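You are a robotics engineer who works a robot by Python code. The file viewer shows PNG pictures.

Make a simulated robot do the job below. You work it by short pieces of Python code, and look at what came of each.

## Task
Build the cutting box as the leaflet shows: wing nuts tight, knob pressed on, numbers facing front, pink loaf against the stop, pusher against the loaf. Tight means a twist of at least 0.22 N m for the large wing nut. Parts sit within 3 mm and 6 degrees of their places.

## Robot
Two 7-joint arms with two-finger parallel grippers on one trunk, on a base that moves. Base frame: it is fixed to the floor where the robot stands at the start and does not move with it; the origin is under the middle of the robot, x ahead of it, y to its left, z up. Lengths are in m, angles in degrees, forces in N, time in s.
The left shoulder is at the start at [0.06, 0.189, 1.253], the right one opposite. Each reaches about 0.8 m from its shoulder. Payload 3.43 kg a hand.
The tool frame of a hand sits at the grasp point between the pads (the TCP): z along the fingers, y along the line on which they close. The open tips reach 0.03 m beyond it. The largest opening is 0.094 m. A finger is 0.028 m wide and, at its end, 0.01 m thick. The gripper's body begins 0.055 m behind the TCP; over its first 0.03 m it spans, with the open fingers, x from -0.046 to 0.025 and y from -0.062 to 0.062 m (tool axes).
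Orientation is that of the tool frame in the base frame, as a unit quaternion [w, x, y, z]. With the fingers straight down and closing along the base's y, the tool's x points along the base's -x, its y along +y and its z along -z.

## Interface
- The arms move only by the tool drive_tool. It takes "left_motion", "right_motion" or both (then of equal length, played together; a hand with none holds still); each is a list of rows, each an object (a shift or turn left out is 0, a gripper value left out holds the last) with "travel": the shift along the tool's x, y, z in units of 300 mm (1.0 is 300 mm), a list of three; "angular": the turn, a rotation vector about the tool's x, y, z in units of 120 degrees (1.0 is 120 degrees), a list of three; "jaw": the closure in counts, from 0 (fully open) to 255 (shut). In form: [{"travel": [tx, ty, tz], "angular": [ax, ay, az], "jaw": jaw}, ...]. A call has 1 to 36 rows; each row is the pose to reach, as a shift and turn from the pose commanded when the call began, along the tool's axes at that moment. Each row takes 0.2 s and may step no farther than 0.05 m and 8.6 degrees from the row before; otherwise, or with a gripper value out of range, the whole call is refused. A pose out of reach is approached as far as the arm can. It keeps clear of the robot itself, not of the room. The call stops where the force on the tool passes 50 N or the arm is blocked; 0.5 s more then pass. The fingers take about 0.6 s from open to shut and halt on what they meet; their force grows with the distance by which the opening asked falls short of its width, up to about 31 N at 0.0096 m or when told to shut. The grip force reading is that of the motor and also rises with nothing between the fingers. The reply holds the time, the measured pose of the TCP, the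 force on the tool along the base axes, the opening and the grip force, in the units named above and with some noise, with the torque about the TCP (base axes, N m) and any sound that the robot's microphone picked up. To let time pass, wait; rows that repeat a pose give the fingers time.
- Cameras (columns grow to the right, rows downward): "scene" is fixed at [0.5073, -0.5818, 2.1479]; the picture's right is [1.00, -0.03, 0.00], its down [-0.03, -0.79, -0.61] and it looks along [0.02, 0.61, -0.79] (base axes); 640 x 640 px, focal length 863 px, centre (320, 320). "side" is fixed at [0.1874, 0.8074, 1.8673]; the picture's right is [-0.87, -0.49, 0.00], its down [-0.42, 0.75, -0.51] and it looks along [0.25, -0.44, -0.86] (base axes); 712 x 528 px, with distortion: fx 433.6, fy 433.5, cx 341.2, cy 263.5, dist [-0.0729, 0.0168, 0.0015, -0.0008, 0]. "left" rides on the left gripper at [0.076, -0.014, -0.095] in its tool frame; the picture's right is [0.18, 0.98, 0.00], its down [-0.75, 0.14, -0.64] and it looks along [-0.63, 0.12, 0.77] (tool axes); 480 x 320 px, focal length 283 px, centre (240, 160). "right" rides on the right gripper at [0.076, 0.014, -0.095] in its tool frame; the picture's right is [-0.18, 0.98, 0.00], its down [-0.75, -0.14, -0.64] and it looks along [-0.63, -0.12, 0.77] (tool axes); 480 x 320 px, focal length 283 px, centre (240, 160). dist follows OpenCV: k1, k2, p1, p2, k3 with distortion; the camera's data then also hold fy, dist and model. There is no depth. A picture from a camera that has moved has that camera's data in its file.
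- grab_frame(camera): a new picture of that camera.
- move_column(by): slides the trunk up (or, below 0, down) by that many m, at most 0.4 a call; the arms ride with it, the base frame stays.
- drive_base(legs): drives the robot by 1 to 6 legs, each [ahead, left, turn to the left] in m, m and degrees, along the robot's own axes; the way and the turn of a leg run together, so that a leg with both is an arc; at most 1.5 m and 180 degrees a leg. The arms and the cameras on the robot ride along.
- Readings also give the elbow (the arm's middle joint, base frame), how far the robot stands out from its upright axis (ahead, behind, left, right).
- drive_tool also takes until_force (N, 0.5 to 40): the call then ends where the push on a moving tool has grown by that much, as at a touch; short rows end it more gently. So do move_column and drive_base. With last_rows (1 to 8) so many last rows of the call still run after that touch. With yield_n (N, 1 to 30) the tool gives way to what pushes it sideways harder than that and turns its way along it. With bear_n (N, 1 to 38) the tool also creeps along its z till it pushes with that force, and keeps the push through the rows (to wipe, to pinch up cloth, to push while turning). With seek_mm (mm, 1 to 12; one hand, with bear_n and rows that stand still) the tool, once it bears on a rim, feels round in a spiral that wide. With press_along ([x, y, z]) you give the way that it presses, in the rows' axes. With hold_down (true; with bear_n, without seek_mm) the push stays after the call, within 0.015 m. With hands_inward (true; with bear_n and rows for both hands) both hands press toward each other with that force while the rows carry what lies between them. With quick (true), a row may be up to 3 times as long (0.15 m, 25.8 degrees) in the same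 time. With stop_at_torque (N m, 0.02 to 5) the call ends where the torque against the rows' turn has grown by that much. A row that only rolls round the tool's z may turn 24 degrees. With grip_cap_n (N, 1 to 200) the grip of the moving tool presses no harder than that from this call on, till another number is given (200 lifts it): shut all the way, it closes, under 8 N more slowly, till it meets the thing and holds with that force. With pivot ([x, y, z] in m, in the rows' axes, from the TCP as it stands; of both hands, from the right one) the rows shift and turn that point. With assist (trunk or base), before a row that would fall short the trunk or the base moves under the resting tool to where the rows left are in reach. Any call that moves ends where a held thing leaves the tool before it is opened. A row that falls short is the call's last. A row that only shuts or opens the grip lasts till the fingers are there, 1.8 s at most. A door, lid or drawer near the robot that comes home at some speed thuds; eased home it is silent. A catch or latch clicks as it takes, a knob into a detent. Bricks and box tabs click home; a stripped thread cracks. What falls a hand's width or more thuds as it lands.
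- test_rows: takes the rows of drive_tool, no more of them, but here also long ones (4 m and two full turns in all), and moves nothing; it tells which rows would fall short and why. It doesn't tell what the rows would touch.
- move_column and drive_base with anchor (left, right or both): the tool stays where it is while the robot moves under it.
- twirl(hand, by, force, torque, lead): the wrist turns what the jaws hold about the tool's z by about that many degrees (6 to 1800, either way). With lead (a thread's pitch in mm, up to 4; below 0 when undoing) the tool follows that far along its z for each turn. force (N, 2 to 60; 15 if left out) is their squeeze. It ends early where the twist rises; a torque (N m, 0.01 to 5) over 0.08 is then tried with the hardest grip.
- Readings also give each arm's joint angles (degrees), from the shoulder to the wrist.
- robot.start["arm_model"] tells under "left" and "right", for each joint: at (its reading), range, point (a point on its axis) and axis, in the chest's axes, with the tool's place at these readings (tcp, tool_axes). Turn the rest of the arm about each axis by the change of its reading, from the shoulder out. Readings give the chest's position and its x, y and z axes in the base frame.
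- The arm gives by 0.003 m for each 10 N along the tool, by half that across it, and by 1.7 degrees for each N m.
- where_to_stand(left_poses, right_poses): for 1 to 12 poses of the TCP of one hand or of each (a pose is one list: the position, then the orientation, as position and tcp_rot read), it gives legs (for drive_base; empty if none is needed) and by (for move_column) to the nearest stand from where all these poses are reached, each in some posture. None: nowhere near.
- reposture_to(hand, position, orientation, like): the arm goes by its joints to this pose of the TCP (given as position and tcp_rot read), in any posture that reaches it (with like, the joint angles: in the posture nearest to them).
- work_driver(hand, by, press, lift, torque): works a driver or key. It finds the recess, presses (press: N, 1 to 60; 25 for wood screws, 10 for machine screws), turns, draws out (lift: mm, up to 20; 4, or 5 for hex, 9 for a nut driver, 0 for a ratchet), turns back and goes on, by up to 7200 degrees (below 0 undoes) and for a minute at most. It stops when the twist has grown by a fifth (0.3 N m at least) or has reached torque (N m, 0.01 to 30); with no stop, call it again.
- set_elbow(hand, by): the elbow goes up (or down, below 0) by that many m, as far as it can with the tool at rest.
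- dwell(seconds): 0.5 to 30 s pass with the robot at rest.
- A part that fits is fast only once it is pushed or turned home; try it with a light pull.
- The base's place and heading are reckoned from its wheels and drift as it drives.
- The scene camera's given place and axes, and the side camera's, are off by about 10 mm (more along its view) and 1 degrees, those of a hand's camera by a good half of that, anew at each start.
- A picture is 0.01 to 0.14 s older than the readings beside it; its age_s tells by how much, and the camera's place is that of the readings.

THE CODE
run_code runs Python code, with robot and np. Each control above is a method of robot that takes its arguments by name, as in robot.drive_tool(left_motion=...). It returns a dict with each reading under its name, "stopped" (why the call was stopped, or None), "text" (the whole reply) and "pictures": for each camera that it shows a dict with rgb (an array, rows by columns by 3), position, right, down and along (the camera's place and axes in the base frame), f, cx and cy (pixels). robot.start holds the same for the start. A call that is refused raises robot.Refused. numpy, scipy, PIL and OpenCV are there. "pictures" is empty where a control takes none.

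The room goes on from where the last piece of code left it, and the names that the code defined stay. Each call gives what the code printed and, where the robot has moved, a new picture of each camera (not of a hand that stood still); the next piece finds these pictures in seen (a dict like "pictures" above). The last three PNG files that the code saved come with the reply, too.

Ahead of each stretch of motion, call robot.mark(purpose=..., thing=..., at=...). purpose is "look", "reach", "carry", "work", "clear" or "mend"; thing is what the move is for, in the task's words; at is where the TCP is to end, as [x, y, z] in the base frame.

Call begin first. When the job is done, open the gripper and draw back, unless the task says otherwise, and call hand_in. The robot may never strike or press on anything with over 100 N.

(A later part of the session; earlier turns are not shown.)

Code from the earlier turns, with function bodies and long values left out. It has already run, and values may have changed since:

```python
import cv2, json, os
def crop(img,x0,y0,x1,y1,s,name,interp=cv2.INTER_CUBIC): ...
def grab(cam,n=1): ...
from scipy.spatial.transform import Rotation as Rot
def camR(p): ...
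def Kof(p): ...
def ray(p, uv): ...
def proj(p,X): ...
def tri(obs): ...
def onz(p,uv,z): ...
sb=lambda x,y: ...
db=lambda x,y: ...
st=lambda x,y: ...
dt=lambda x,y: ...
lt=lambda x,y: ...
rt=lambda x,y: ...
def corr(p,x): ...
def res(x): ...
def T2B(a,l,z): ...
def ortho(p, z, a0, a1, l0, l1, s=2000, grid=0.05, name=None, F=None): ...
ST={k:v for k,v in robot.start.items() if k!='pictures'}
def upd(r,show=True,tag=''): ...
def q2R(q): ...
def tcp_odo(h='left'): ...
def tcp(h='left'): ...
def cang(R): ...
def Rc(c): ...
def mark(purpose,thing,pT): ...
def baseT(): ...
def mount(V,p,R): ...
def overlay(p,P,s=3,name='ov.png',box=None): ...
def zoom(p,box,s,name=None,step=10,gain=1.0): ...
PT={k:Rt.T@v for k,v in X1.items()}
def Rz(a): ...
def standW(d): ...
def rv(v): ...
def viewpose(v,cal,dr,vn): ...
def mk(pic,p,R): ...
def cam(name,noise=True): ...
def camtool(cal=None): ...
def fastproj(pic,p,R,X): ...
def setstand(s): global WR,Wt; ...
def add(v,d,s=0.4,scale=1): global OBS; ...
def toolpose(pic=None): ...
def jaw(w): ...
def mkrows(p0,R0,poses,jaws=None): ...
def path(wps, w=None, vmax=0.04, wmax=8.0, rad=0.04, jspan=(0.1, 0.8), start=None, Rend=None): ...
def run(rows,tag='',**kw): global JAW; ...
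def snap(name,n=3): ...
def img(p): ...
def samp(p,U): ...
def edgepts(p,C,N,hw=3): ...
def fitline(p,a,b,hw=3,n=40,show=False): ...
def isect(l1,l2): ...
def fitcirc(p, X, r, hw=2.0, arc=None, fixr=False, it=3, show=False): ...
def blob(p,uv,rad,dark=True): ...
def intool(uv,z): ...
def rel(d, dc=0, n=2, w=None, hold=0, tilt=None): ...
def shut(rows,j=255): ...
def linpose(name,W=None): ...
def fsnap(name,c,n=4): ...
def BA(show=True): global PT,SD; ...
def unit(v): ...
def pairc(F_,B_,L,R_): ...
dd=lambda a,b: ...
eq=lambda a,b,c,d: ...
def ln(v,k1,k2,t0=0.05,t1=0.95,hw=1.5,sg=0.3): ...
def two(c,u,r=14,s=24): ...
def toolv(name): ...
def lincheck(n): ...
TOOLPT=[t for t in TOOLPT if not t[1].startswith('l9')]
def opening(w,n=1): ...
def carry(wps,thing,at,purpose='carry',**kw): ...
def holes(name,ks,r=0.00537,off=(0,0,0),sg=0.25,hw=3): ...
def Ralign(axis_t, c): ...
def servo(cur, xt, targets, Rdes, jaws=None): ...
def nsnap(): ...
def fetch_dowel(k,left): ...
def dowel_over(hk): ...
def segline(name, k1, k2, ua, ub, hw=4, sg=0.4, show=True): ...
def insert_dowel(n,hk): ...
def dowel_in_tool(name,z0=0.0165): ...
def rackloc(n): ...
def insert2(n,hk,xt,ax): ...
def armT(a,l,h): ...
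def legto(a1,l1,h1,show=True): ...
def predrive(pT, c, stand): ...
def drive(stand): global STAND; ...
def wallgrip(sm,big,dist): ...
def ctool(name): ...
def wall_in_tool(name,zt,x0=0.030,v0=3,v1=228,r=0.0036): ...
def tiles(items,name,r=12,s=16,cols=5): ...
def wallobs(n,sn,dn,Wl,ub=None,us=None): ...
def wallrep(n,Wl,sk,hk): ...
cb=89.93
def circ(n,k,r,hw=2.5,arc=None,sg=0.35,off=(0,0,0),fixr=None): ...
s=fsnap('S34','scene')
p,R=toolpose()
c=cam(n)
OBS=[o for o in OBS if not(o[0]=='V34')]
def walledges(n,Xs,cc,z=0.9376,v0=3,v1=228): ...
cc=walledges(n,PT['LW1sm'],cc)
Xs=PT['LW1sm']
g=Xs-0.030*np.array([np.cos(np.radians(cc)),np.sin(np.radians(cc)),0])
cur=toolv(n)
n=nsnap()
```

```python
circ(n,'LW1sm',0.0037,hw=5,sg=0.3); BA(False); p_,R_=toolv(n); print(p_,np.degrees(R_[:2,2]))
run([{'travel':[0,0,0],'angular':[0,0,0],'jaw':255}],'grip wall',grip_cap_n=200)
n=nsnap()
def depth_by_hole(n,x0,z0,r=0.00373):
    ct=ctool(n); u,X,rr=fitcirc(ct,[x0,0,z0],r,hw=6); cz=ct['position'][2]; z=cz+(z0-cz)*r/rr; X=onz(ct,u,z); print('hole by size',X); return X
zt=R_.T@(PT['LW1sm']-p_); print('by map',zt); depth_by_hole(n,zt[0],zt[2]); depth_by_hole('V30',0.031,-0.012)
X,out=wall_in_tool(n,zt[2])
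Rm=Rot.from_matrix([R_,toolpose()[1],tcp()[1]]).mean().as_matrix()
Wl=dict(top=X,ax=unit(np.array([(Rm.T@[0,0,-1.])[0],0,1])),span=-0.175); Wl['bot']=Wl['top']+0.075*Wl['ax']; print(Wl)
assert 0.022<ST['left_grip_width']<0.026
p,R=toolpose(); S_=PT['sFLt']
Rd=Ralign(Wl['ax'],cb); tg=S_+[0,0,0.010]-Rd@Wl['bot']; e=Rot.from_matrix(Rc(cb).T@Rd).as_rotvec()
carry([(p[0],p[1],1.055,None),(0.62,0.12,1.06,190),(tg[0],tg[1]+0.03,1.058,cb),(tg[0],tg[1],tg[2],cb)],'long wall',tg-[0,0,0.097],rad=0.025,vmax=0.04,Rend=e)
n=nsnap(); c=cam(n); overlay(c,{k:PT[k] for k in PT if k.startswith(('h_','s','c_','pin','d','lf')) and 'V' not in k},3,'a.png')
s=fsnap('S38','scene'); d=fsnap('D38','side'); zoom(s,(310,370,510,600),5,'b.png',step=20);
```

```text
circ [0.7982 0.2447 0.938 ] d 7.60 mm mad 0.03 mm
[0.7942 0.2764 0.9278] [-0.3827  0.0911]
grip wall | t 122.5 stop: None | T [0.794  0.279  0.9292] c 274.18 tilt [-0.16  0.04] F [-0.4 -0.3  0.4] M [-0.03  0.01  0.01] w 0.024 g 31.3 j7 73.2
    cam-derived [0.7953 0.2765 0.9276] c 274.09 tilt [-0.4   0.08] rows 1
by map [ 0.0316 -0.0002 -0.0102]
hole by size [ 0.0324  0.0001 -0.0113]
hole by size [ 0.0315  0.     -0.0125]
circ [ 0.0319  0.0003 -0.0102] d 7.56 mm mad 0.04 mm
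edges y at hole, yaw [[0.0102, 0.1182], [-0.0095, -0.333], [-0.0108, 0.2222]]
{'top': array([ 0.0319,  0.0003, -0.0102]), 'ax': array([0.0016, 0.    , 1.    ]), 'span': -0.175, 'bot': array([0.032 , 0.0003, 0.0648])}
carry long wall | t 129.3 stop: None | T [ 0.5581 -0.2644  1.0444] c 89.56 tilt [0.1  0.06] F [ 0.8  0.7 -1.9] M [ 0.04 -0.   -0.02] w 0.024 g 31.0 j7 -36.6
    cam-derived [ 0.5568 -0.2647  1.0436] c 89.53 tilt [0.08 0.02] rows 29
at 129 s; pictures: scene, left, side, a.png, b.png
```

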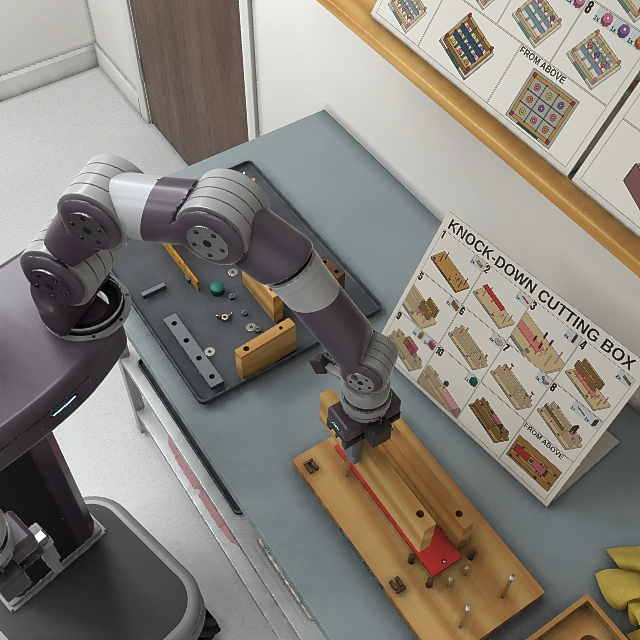

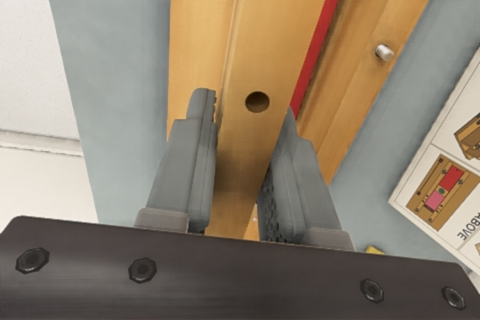

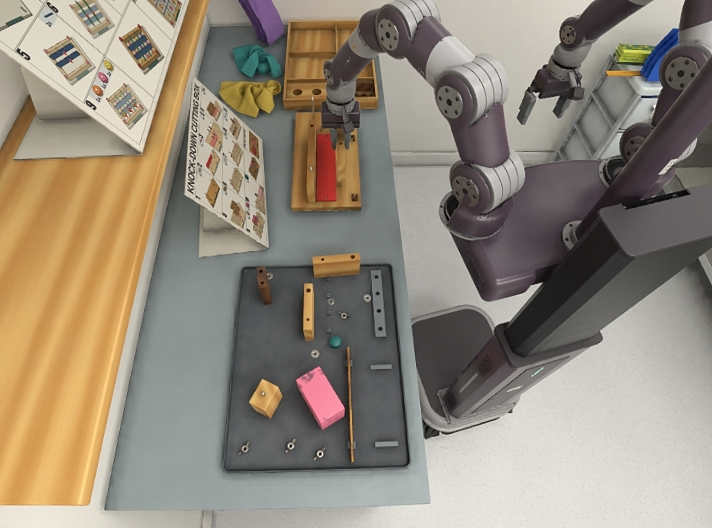

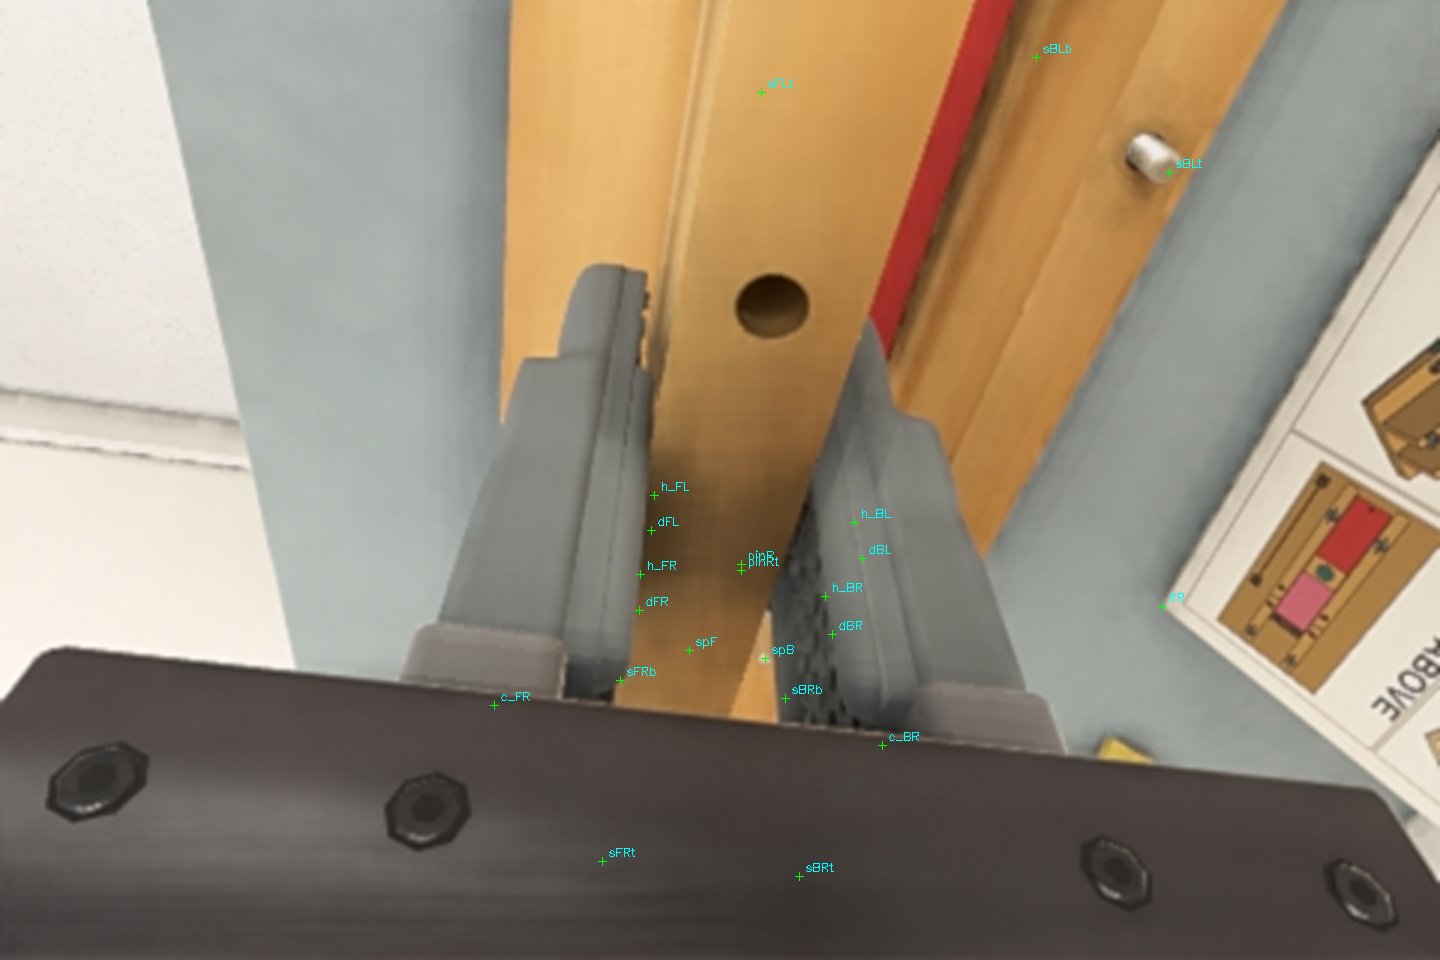

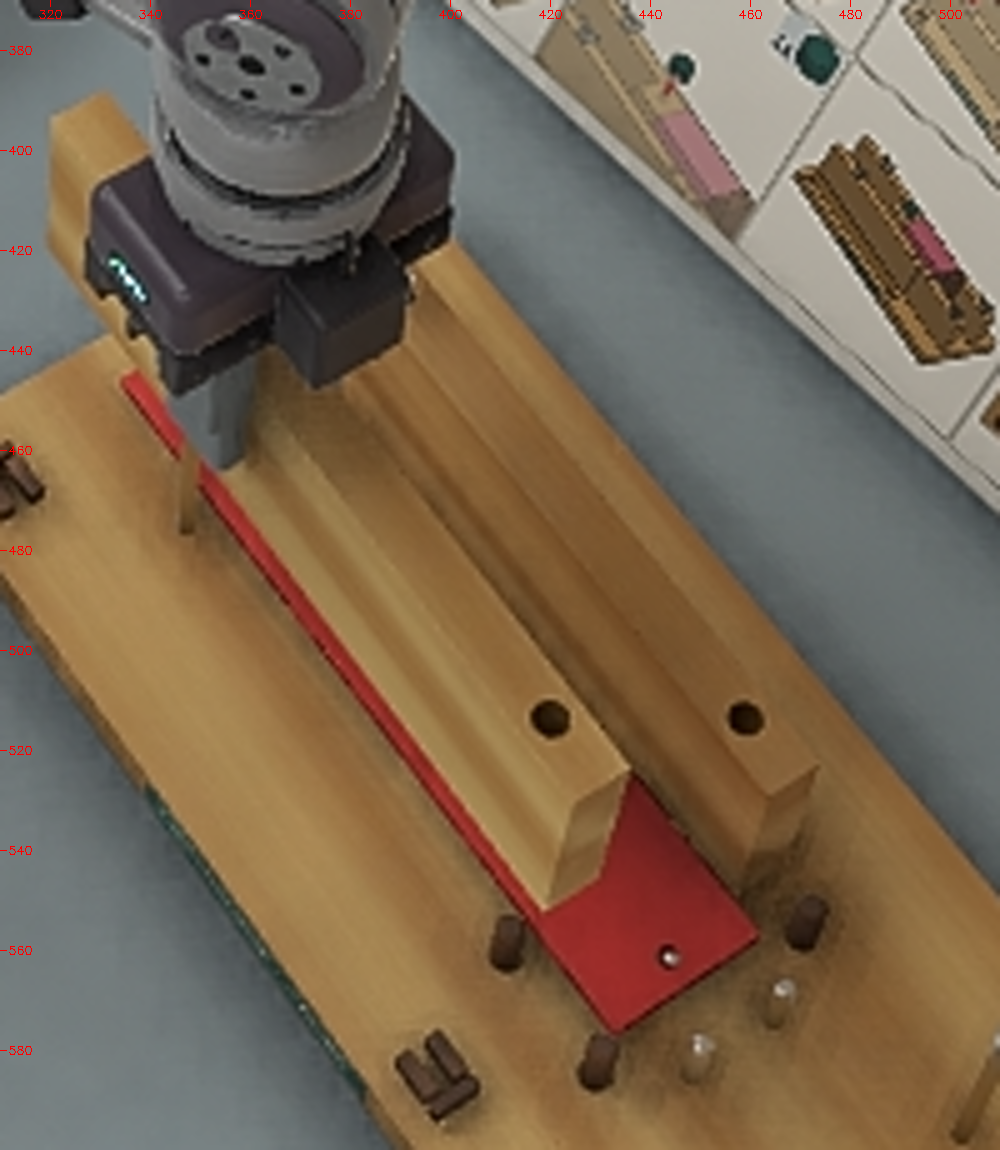

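```python
tiles([(n,proj(c,PT[k])[0]) for k in('sBLt','spB','lfR')],'a.png',cols=3,r=14,s=20)
```

```text
at 129 s; pictures: a.png
```

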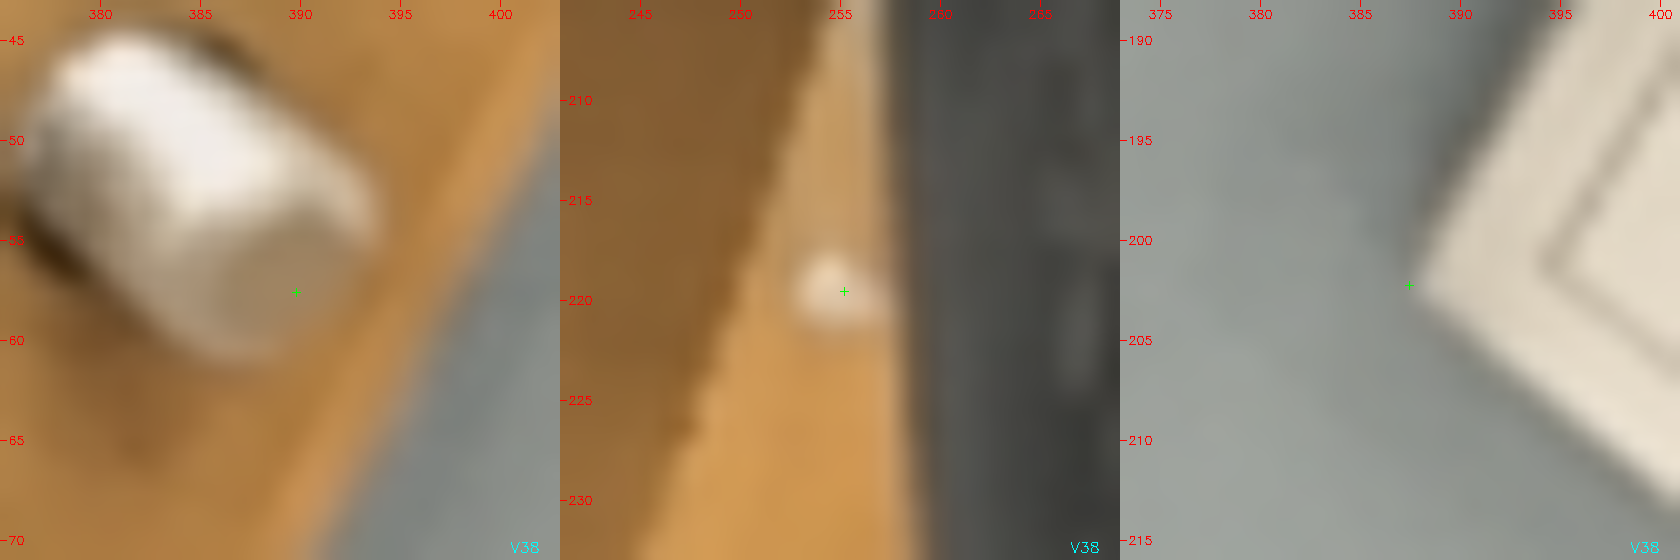

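```python
def shift(a,b,u,r=9):
    A=img(a if not isinstance(a,str) else cam(a)).mean(2).astype(np.float32); B=img(b if not isinstance(b,str) else cam(b)).mean(2).astype(np.float32)
    x,y=int(u[0]),int(u[1]); T=A[y-r:y+r,x-r:x+r]; M=np.float32([[1,0,x-r],[0,1,y-r]])
    try: cc_,M=cv2.findTransformECC(T,B,M,cv2.MOTION_TRANSLATION,(3,50,1e-4),None,1)
    except Exception as ex: return None
    return np.round([M[0,2]-x+r,M[1,2]-y+r,cc_],2)
def boardcheck(sn): print('board shift px',[shift('S0',sn,u) for u in((311,467),(397,585),(540,592),(296,461))])
boardcheck('S38')
add(n,{'sBLt':(389.2,56.8),'spB':(254.8,220.0),'lfR':(387.3,202.4)},0.4)
segline(n,'c_FL','c_FR',('v',5),('v',135))
Wl['top']=np.array([0.0321,0.0001,-0.0106]); Wl['bot']=Wl['top']+0.075*Wl['ax']
wallobs(n,'S38','D38',Wl,(420,513.6),None)
BA(); wallrep(n,Wl,'sFLt','dFL'); wall_in_tool(n,-0.0106);
```

```text
board shift px [array([ 0.01, -0.01,  0.99]), array([-0.03, -0.02,  0.99]), array([ 0.02, -0.  ,  1.  ]), array([-0.08,  0.04,  0.96])]
line mad 0.13 g 27.6
left [-0.6 -1.   6.5] [ 0.19  0.59 -0.05] +- [0.2 0.4 0.5] [0.06 0.06 0.05] tip [-0.2  0.6 -0.2] 1.1 cam [ 0.0726 -0.0139 -0.0894]
drift {1: array([-2.07,  1.18,  0.33]), 2: array([-1.72,  6.04,  1.37])}
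V36 [-1.2  -0.01  0.26] [0.002 0.021 0.01 ]
V38 [ 0.48 -0.48 -0.35] [ 0.051 -0.019 -0.01 ]
tool [ 0.5574 -0.2652  1.0432] c 89.53 lean [0.1  0.16] stud hole - stud tip [-2.2  1.3  9.7] dowel hole - hole [-3.3  0.4 75.3]
big hole in tool [-0.1431  0.     -0.0101] vs [-0.1429  0.0001 -0.0103]
circ [ 0.0321 -0.     -0.0106] d 7.48 mm mad 0.04 mm
edges y at hole, yaw [[0.0099, 0.0273], [-0.0097, -0.217], [-0.0094, 0.126]]
at 129 s; pictures: none, as the robot has not moved
```

```python
S_=PT['sFLt']
run(servo(toolv(n),Wl['bot'],[(S_+[0,0,0.003],3),(S_+[0,0,-0.012],5),(np.r_[S_[:2],0.910],10)],Ralign(Wl['ax'],cb)),'wall on stud',until_force=6)
n=nsnap(); c=cam(n); overlay(c,{k:PT[k] for k in PT if k.startswith(('h_','s','c_','pin','d','lf')) and 'V' not in k},3,'a.png')
s=fsnap('S39','scene'); d=fsnap('D39','side'); print('foot z',toolpose()[0][2]-Wl['bot'][2]); tiles([(n,proj(c,PT[k])[0]) for k in('sBLt','lfR')],'b.png',cols=2,r=16,s=18)
```

```text
wall on stud | t 131.9 stop: stopped in row 10 (left hand): the force on the tool changed by as much as was asked; the commanded pose now lies on the row's line, as far along as the tool got | T [ 0.5604 -0.2661  1.0238] c 90.24 tilt [-0.08 -0.31] F [-0.5 -0.1 -2.3] M [ 0.05  0.03 -0.03] w 0.024 g 30.8 j7 -36.6
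    ["stopped in row 10 (left hand): the force on the tool changed by as much as was asked; the commanded pose now lies on the row's line, as far along as the tool got"]
    cam-derived [ 0.5596 -0.2675  1.0226] c 90.10 tilt [-0.03 -0.31] rows 18
foot z 0.9582104881163984
at 132 s; pictures: scene, left, side, a.png, b.png
```

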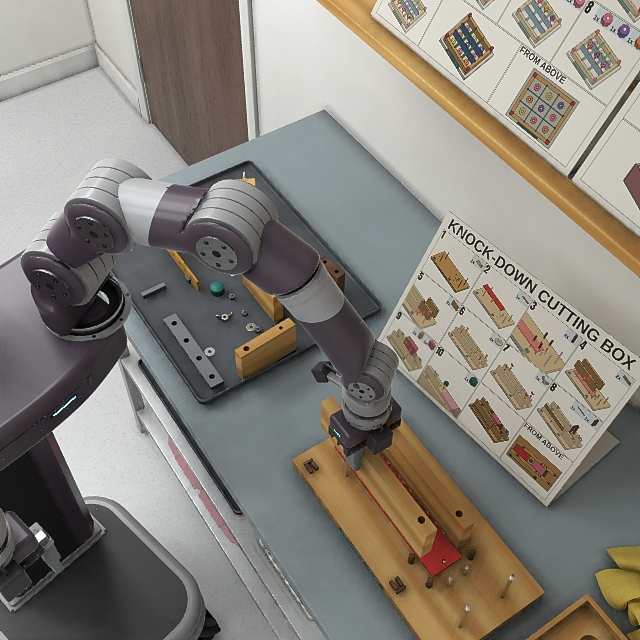

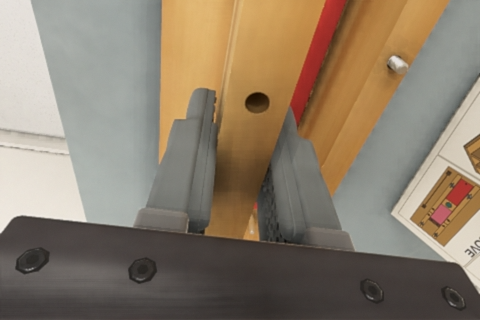

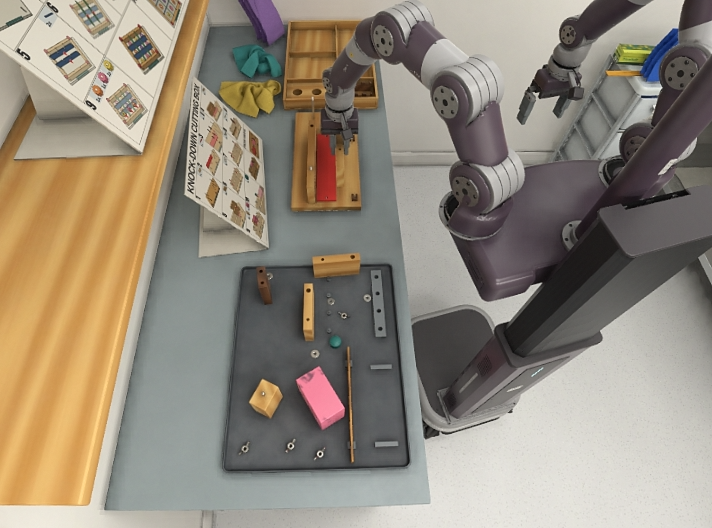

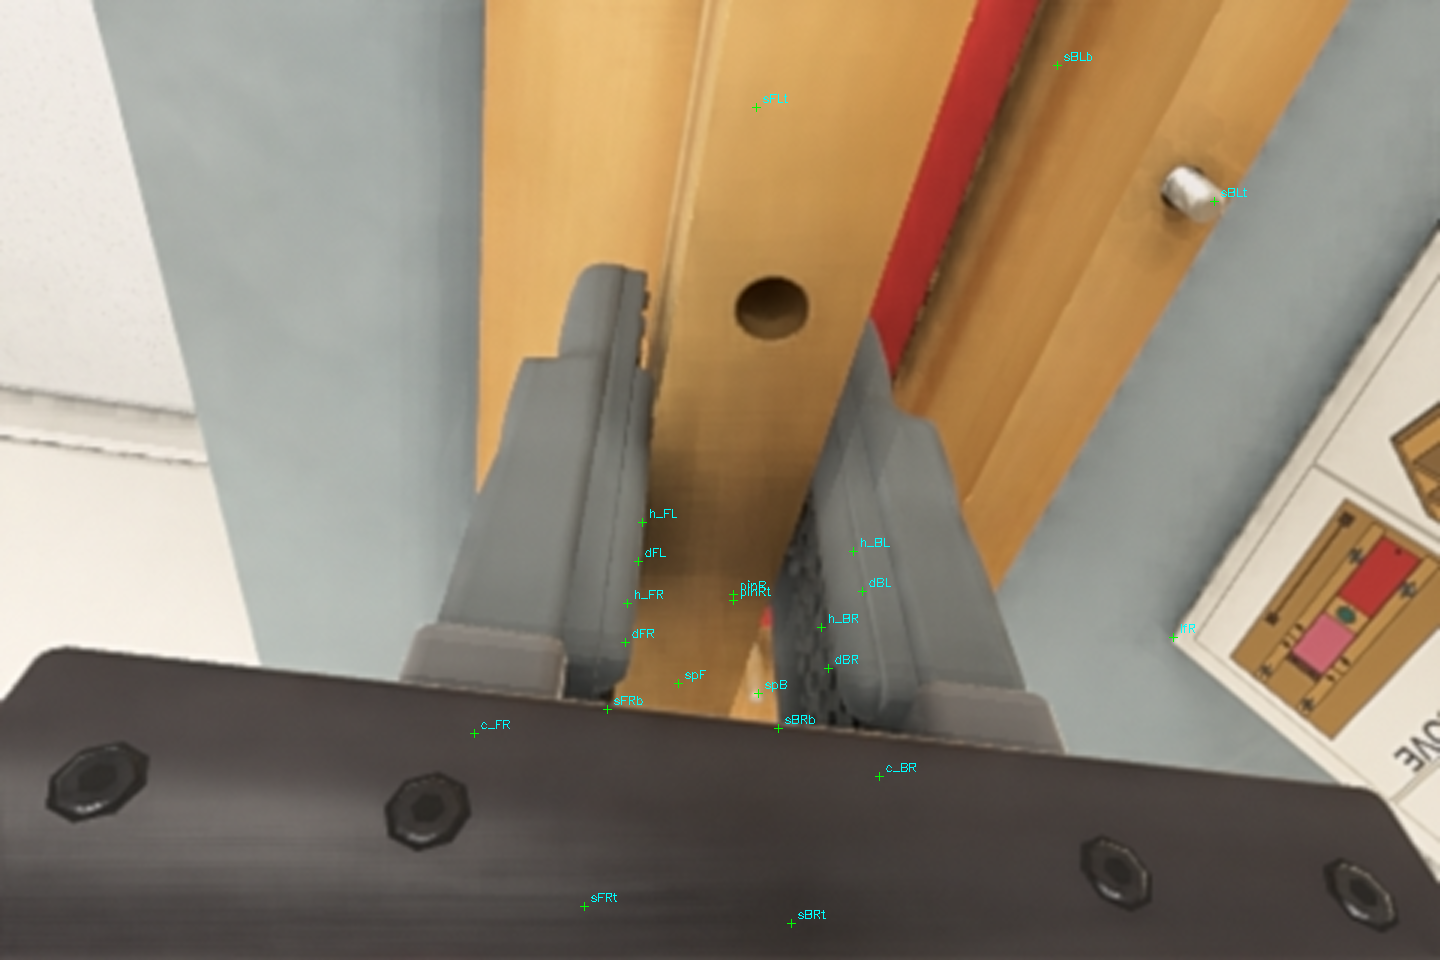

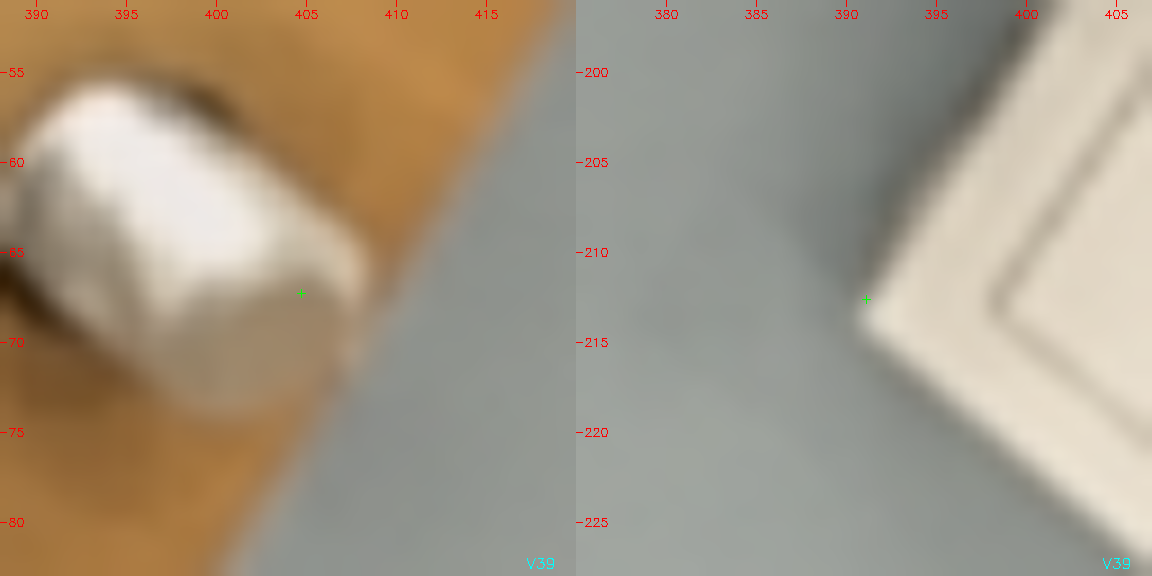

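```python
add(n,{'sBLt':(403.7,69.9),'spB':(252,232.0),'lfR':(390.3,214.0)},0.4)
segline(n,'c_FL','c_FR',('v',5),('v',155))
wallobs(n,'S39','D39',Wl,(421,520.5),None)
BA(); wallrep(n,Wl,'sFLt','dFL'); wall_in_tool(n,-0.0106);
```

```text
line mad 0.1 g 26.7
left [-0.6 -1.   6.3] [ 0.18  0.59 -0.06] +- [0.2 0.4 0.5] [0.06 0.06 0.05] tip [-0.2  0.6 -0.3] 1.1 cam [ 0.0727 -0.014  -0.0896]
drift {1: array([-2.06,  1.15,  0.33]), 2: array([-1.7 ,  6.05,  1.38])}
V38 [ 0.42 -0.6  -0.27] [ 0.046 -0.015 -0.023]
V39 [ 0.26  0.58 -0.9 ] [ 0.054 -0.029  0.056]
tool [ 0.56   -0.2668  1.0217] c 90.17 lean [-0.01 -0.17] stud hole - stud tip [  0.   -0.6 -12.3] dowel hole - hole [ 0.9 -1.4 54.3]
big hole in tool [-0.1431 -0.0004 -0.0098] vs [-0.1429  0.0001 -0.0103]
circ [ 0.0318  0.0001 -0.0106] d 7.48 mm mad 0.07 mm
edges y at hole, yaw [[0.0101, 0.1857], [-0.0098, -0.3971], [-0.0091, 0.1099]]
at 132 s; pictures: none, as the robot has not moved
```

```python
S_=PT['sFLt']
run(servo(toolv(n),Wl['bot'],[(np.r_[S_[:2]+[0,0.0003],0.957],2),(np.r_[S_[:2]+[0,0.0002],0.910],10)],Ralign(Wl['ax'],cb+0.05)),'wall on stud',until_force=6)
n=nsnap(); c=cam(n); s=fsnap('S40','scene'); print('foot z',toolpose()[0][2]-Wl['bot'][2]); 
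p,R=toolpose(); xb=Wl['top']+Wl['span']*np.cross([0,1,0],Wl['ax']); ub=blob(s,proj(s,p+R@xb)[0],7)
segline(n,'c_FL','c_FR',('v',5),('v',180)); wallobs(n,'S40',None,Wl,ub,None); tiles([(n,proj(c,PT['sBLt'])[0]),('S40',ub)],'b.png',cols=2,r=16,s=18)
BA(); wallrep(n,Wl,'sFLt','dFL')
```

```text
wall on stud | t 133.2 stop: stopped in row 4 (left hand): the force on the tool changed by as much as was asked; the commanded pose now lies on the row's line, as far along as the tool got | T [ 0.5602 -0.2654  1.0227] c 90.15 tilt [ 0.03 -0.51] F [-0.  -0.7 -2.7] M [-0.07 -0.04  0.  ] w 0.024 g 30.9 j7 -36.7
    ["stopped in row 4 (left hand): the force on the tool changed by as much as was asked; the commanded pose now lies on the row's line, as far along as the tool got"]
    cam-derived [ 0.5594 -0.2671  1.0225] c 90.11 tilt [-0.02 -0.34] rows 12
foot z 0.9581455271203025
line mad 0.11 g 25.6
left [-0.6 -0.9  6.2] [ 0.18  0.59 -0.06] +- [0.2 0.4 0.5] [0.06 0.06 0.05] tip [-0.2  0.6 -0.3] 1.2 cam [ 0.0727 -0.014  -0.0896]
drift {1: array([-2.07,  1.14,  0.33]), 2: array([-1.69,  6.06,  1.38])}
V39 [ 0.24  0.56 -0.86] [ 0.052 -0.026  0.058]
V40 [ 0.19  0.07 -0.53] [ 0.021 -0.04  -0.015]
tool [ 0.5596 -0.267   1.022 ] c 90.09 lean [ 0.02 -0.22] stud hole - stud tip [ -0.3  -0.8 -12.1] dowel hole - hole [ 0.3 -1.7 54.7]
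big hole in tool [-0.1429 -0.0003 -0.0101] vs [-0.1429  0.0001 -0.0103]
at 133 s; pictures: scene, side, b.png
```

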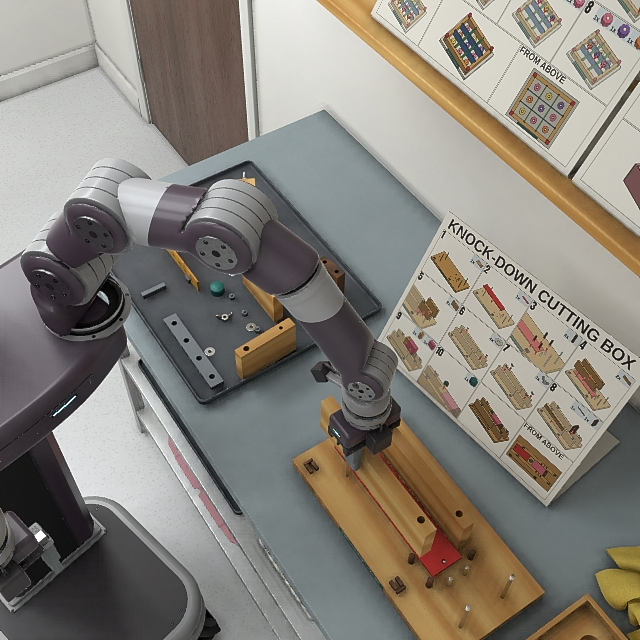

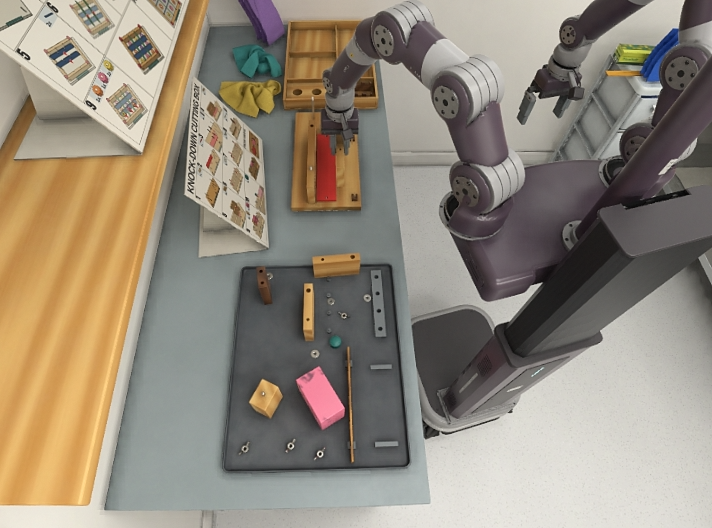

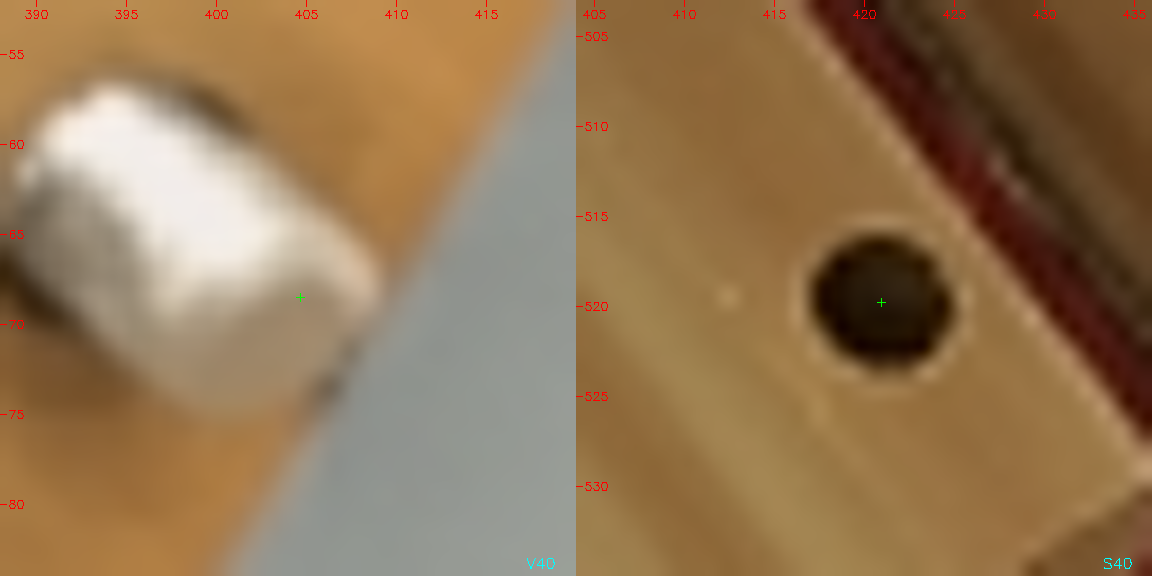

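```python
add(n,{'sBLt':(404.3,70.9)},0.4)
STILL=[{'travel':[0,0,0],'angular':[0,0,0]}]
mark('work','long wall',[0.5603,-0.2665,0.946])
r=run(STILL*2,'seek',bear_n=6,seek_mm=3)
n=nsnap(); c=cam(n); s=fsnap('S41','scene'); print('foot z',toolpose()[0][2]-Wl['bot'][2]); zoom(s,(310,400,510,620),5,'b.png',step=20); print(r['text'][:400])
```

```text
seek | t 142.1 stop: stopped in row 2 (left hand): it sank and bears again, or is held from two sides; the commanded pose is now the measured one | T [ 0.562  -0.2685  1.0058] c 90.65 tilt [-0.38  2.44] F [0.3 1.8 0.4] M [-0.03  0.01  0.01] w 0.024 g 31.1 j7 -33.9
    ['stopped in row 2 (left hand): it sank and bears again, or is held from two sides; the commanded pose is now the measured one']
    cam-derived [ 0.5599 -0.269   1.0053] c 90.56 tilt [-0.47  2.36] rows 2
foot z 0.9409326481815166
clock: 142.1
left_position: [0.6199, 0.0473, 1.0058]
left_tcp_rot: [-0.02, 0.5, 0.866, 0.008]
left_wrist_force: [-0.6, 1.7, 0.4]
left_mean force: [0.71, -0.81, 2.75]
left_ft_torque: [-0.03, -0.01, 0.01]
left_grip_width: 0.024
left_finger_force: 31.1
left_joint angles: [21.9, 39.9, 32.9, 72.5, -1.6, 36.8, -33.9]
left_elbow: [0.4583, 0.1175, 1.4127]
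right_position: [0.168, -0.1827, 1.1567]
right_tcp
at 142 s; pictures: scene, left, side, b.png
```

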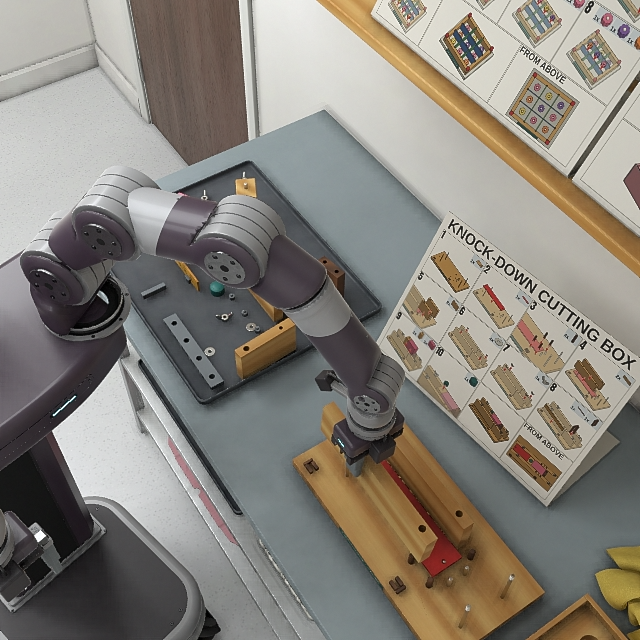

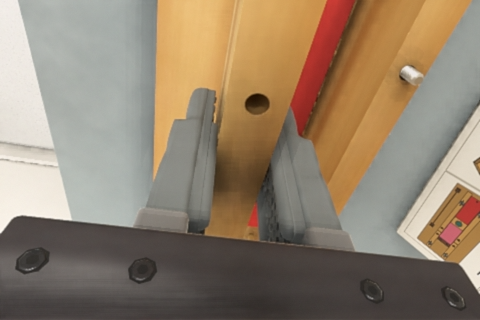

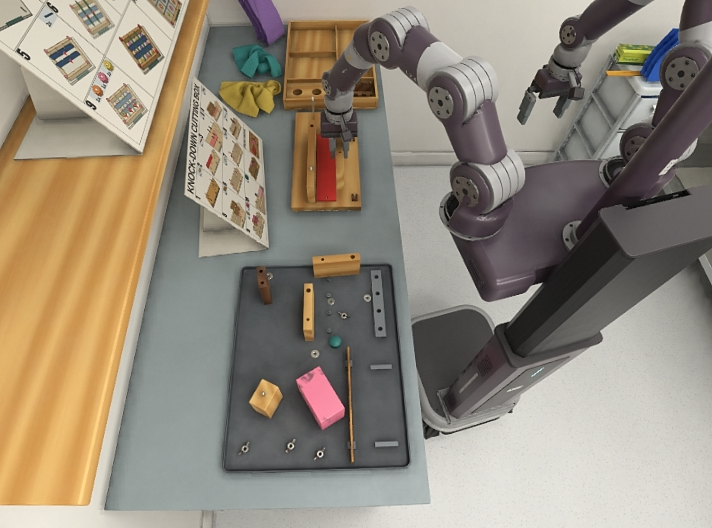

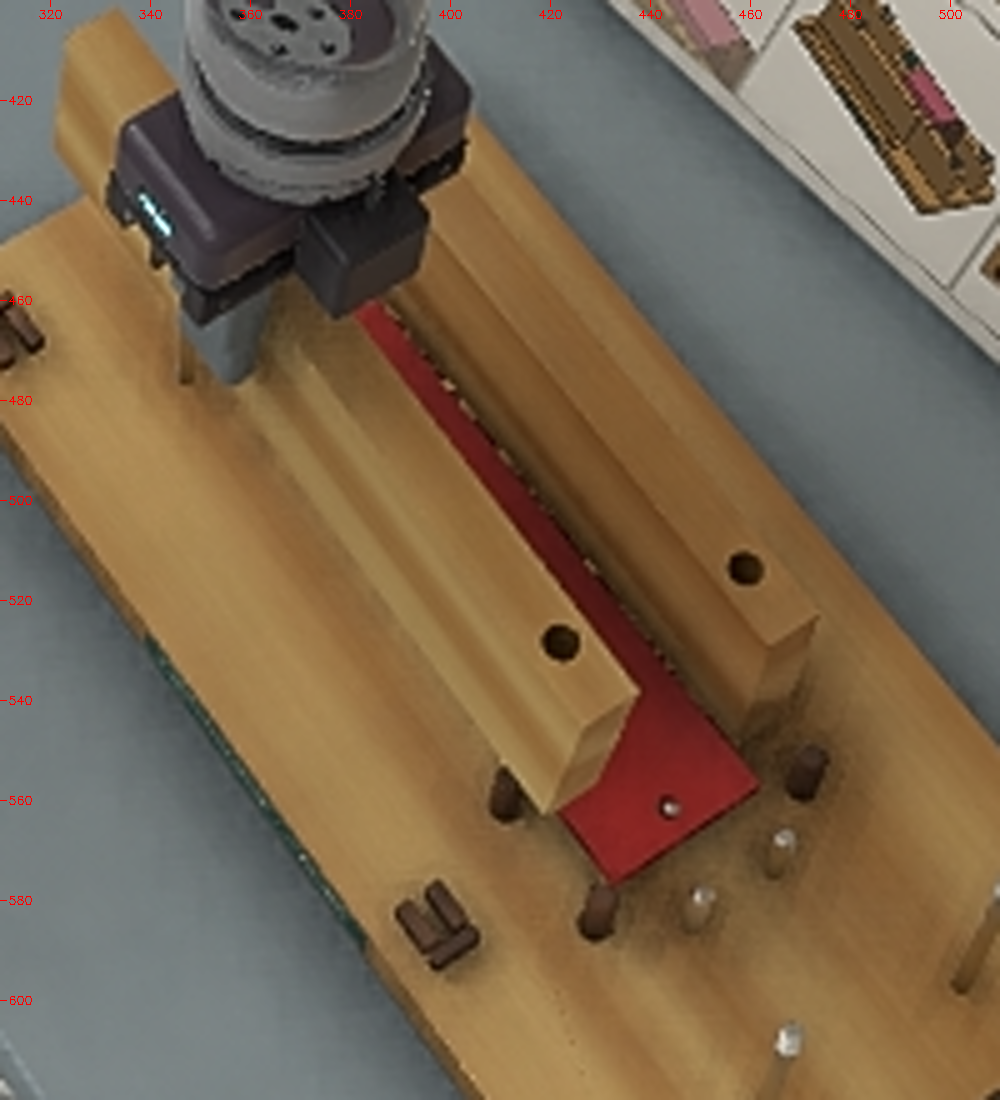

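```python
u,X,_=fitcirc(c,PT['sBLt']-[0,0,0.0008],0.0028,arc=(-100,30),fixr=True,hw=4,show=True); print(u)
tiles([(n,proj(c,PT['sBLt'])[0]),(n,proj(c,PT['lfR'])[0])],'b.png',cols=2,r=16,s=18)
wall_in_tool(n,-0.0106);
```

```text
circ [ 0.6395 -0.2334  0.9687] d 5.60 mm mad 0.13 mm
[417.2047  79.9636]
circ [ 0.0314  0.0001 -0.0106] d 7.54 mm mad 0.06 mm
edges y at hole, yaw [[0.0103, 0.4266], [-0.0096, -0.5876], [-0.0089, 0.1634]]
at 142 s; pictures: b.png
```

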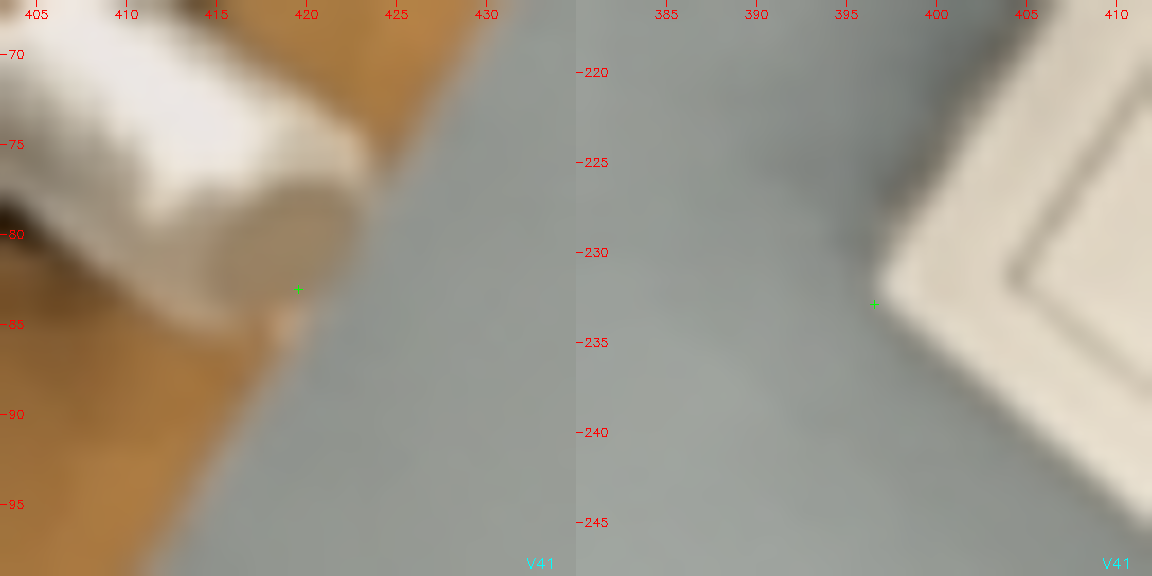

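```python
add(n,{'sBLt':(418.8,80.7),'lfR':(396.3,232.3)},0.4); segline(n,'c_FL','c_FR',('v',5),('v',160))
p,R=toolv(n); xb=Wl['top']+Wl['span']*np.cross([0,1,0],Wl['ax']); ub=blob(s,(422,528.4),6)
PT['b'+n]=p+R@xb; add('S41',{'b'+n:ub},0.25); TOOLPT.append((n,'b'+n,xb,np.array([0.0005,0.0008,0.01])))
for i,t in enumerate(TOOLPT):
    if t[0] in('V39','V40') and t[1].startswith('b'): TOOLPT[i]=(t[0],t[1],t[2],np.array([0.0005,0.0008,0.01]))
BA()
for nm in('V38','V39','V40','V41'): wallrep(nm,Wl,'sFLt','dFL')
# the wall's end face in the scene picture
zoom(s,(400,510,450,570),16,'b.png',step=5);
for nm in('V37','V38','V39','V40','V41'):
    ct=ctool(nm); u,X,rr=fitcirc(ct,[0.032,0,-0.0106],0.00373,hw=4); print(nm,u,X,rr*2)
```

```text
line mad 0.14 g 25.9
left [-0.6 -1.   6.3] [ 0.19  0.58 -0.05] +- [0.2 0.4 0.5] [0.06 0.06 0.05] tip [-0.2  0.6 -0.3] 1.1 cam [ 0.0726 -0.0139 -0.0895]
drift {1: array([-2.09,  1.06,  0.33]), 2: array([-1.56,  5.98,  1.38])}
V40 [ 0.04  0.76 -0.9 ] [ 0.033 -0.002  0.019]
V41 [ 0.94 -0.89 -0.16] [-0.015 -0.037 -0.018]
tool [ 0.5573 -0.2654  1.0434] c 89.53 lean [0.09 0.16] stud hole - stud tip [-2.2  1.3  9.6] dowel hole - hole [-3.3  0.5 75.2]
big hole in tool [-0.1431 -0.     -0.0101] vs [-0.1429  0.0001 -0.0103]
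tool [ 0.5601 -0.2668  1.0219] c 90.18 lean [-0.03 -0.19] stud hole - stud tip [  0.   -0.5 -12.1] dowel hole - hole [ 0.9 -1.3 54.6]
big hole in tool [-0.1429  0.     -0.0076] vs [-0.1429  0.0001 -0.0103]
tool [ 0.5596 -0.2663  1.0216] c 90.14 lean [-0.02 -0.21] stud hole - stud tip [ -0.4  -0.1 -12.4] dowel hole - hole [ 0.4 -0.9 54.4]
big hole in tool [-0.1429  0.0001 -0.0082] vs [-0.1429  0.0001 -0.0103]
tool [ 0.561  -0.27    1.0052] c 90.55 lean [-0.44  2.44] stud hole - stud tip [  0.3  -0.8 -27.2] dowel hole - hole [ 2.3 -1.4 31.4]
big hole in tool [-0.1429  0.0001 -0.006 ] vs [-0.1429  0.0001 -0.0103]
V37 [258.179  102.7621] [ 0.032   0.0003 -0.0106] 0.007546498380001299
V38 [257.4413 102.5848] [ 0.0321  0.     -0.0106] 0.0074961566036258346
V39 [257.3886 103.2247] [ 0.0318  0.     -0.0106] 0.007473549098033188
V40 [257.4031 103.3847] [ 0.0318  0.0001 -0.0106] 0.007502286536967829
V41 [257.2827 104.5169] [ 0.0314  0.0001 -0.0106] 0.007535284370889442
at 142 s; pictures: b.png
```

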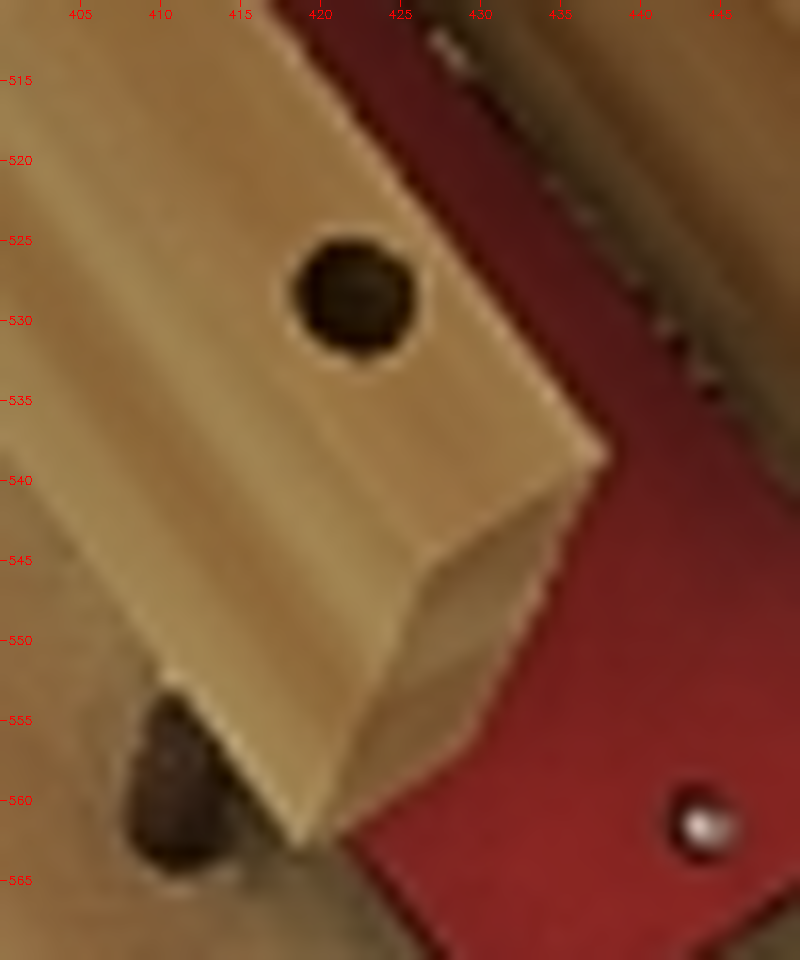

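```python
def wall_update(n,Wl,zc=0.004):
    # pitch in the fingers from the far hole; the near hole from the hand picture
    p,R=toolv(n); b=R.T@(PT['b'+n]-p); W=dict(Wl); ct=ctool(n); u=fitcirc(ct,Wl['top'],0.00373,hw=4)[0]; zt=Wl['top'][2]
    for i in range(4):
        top=onz(ct,u,zt); th=np.arcsin((b[2]-top[2])/abs(Wl['span'])); zt=Wl['z0']-(th-Wl['th0'])*top[0]
    W['top']=top; W['ax']=np.array([np.sin(th),0,np.cos(th)]); W['bot']=top+0.075*W['ax']; print('pitch in hand %.2f'%np.degrees(th),top); return W
Wl['z0']=-0.0106; Wl['th0']=0.0016
W2=wall_update(n,Wl); wallrep(n,W2,'sFLt','dFL')
cur=toolv(n); mid=W2['bot']-0.0135*W2['ax']; Xm=cur[0]+cur[1]@mid; print(Xm,PT['sFLt'])
S_=PT['sFLt']
mark('mend','long wall',[0.5603,-0.266,0.975])
run(servo(cur,mid,[(np.r_[S_[:2],Xm[2]-0.001],4),(np.r_[S_[:2],0.910+0.0135],7)],Ralign(W2['ax'],cb)),'upright',until_force=6)
n=nsnap(); c=cam(n); s=fsnap('S42','scene'); print('foot z',toolpose()[0][2]-W2['bot'][2]); 
p,R=toolpose(); xb=W2['top']+W2['span']*np.cross([0,1,0],W2['ax']); ub=blob(s,proj(s,p+R@xb)[0],7)
tiles([(n,proj(c,PT['sBLt'])[0]),('S42',ub)],'b.png',cols=2,r=16,s=18)
```

```text
pitch in hand 1.82 [ 0.0319 -0.     -0.0116]
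tool [ 0.561  -0.27    1.0052] c 90.55 lean [-0.45  4.17] stud hole - stud tip [  0.1   1.2 -26.2] dowel hole - hole [ 2.1  0.9 27.2]
big hole in tool [-0.1429  0.0001 -0.006 ] vs [-0.143 -0.    -0.006]
[ 0.5603 -0.2341  0.9567] [ 0.56   -0.2344  0.9694]
upright | t 144.7 stop: None | T [ 0.5594 -0.2671  0.9756] c 90.00 tilt [ 0.08 -1.95] F [-0.8 -0.2 -2.3] M [ 0.02 -0.01 -0.02] w 0.024 g 31.3 j7 -38.7
    cam-derived [ 0.5597 -0.2674  0.974 ] c 90.13 tilt [ 0.23 -1.9 ] rows 11
foot z 0.910625482745669
at 145 s; pictures: scene, left, side, b.png
```

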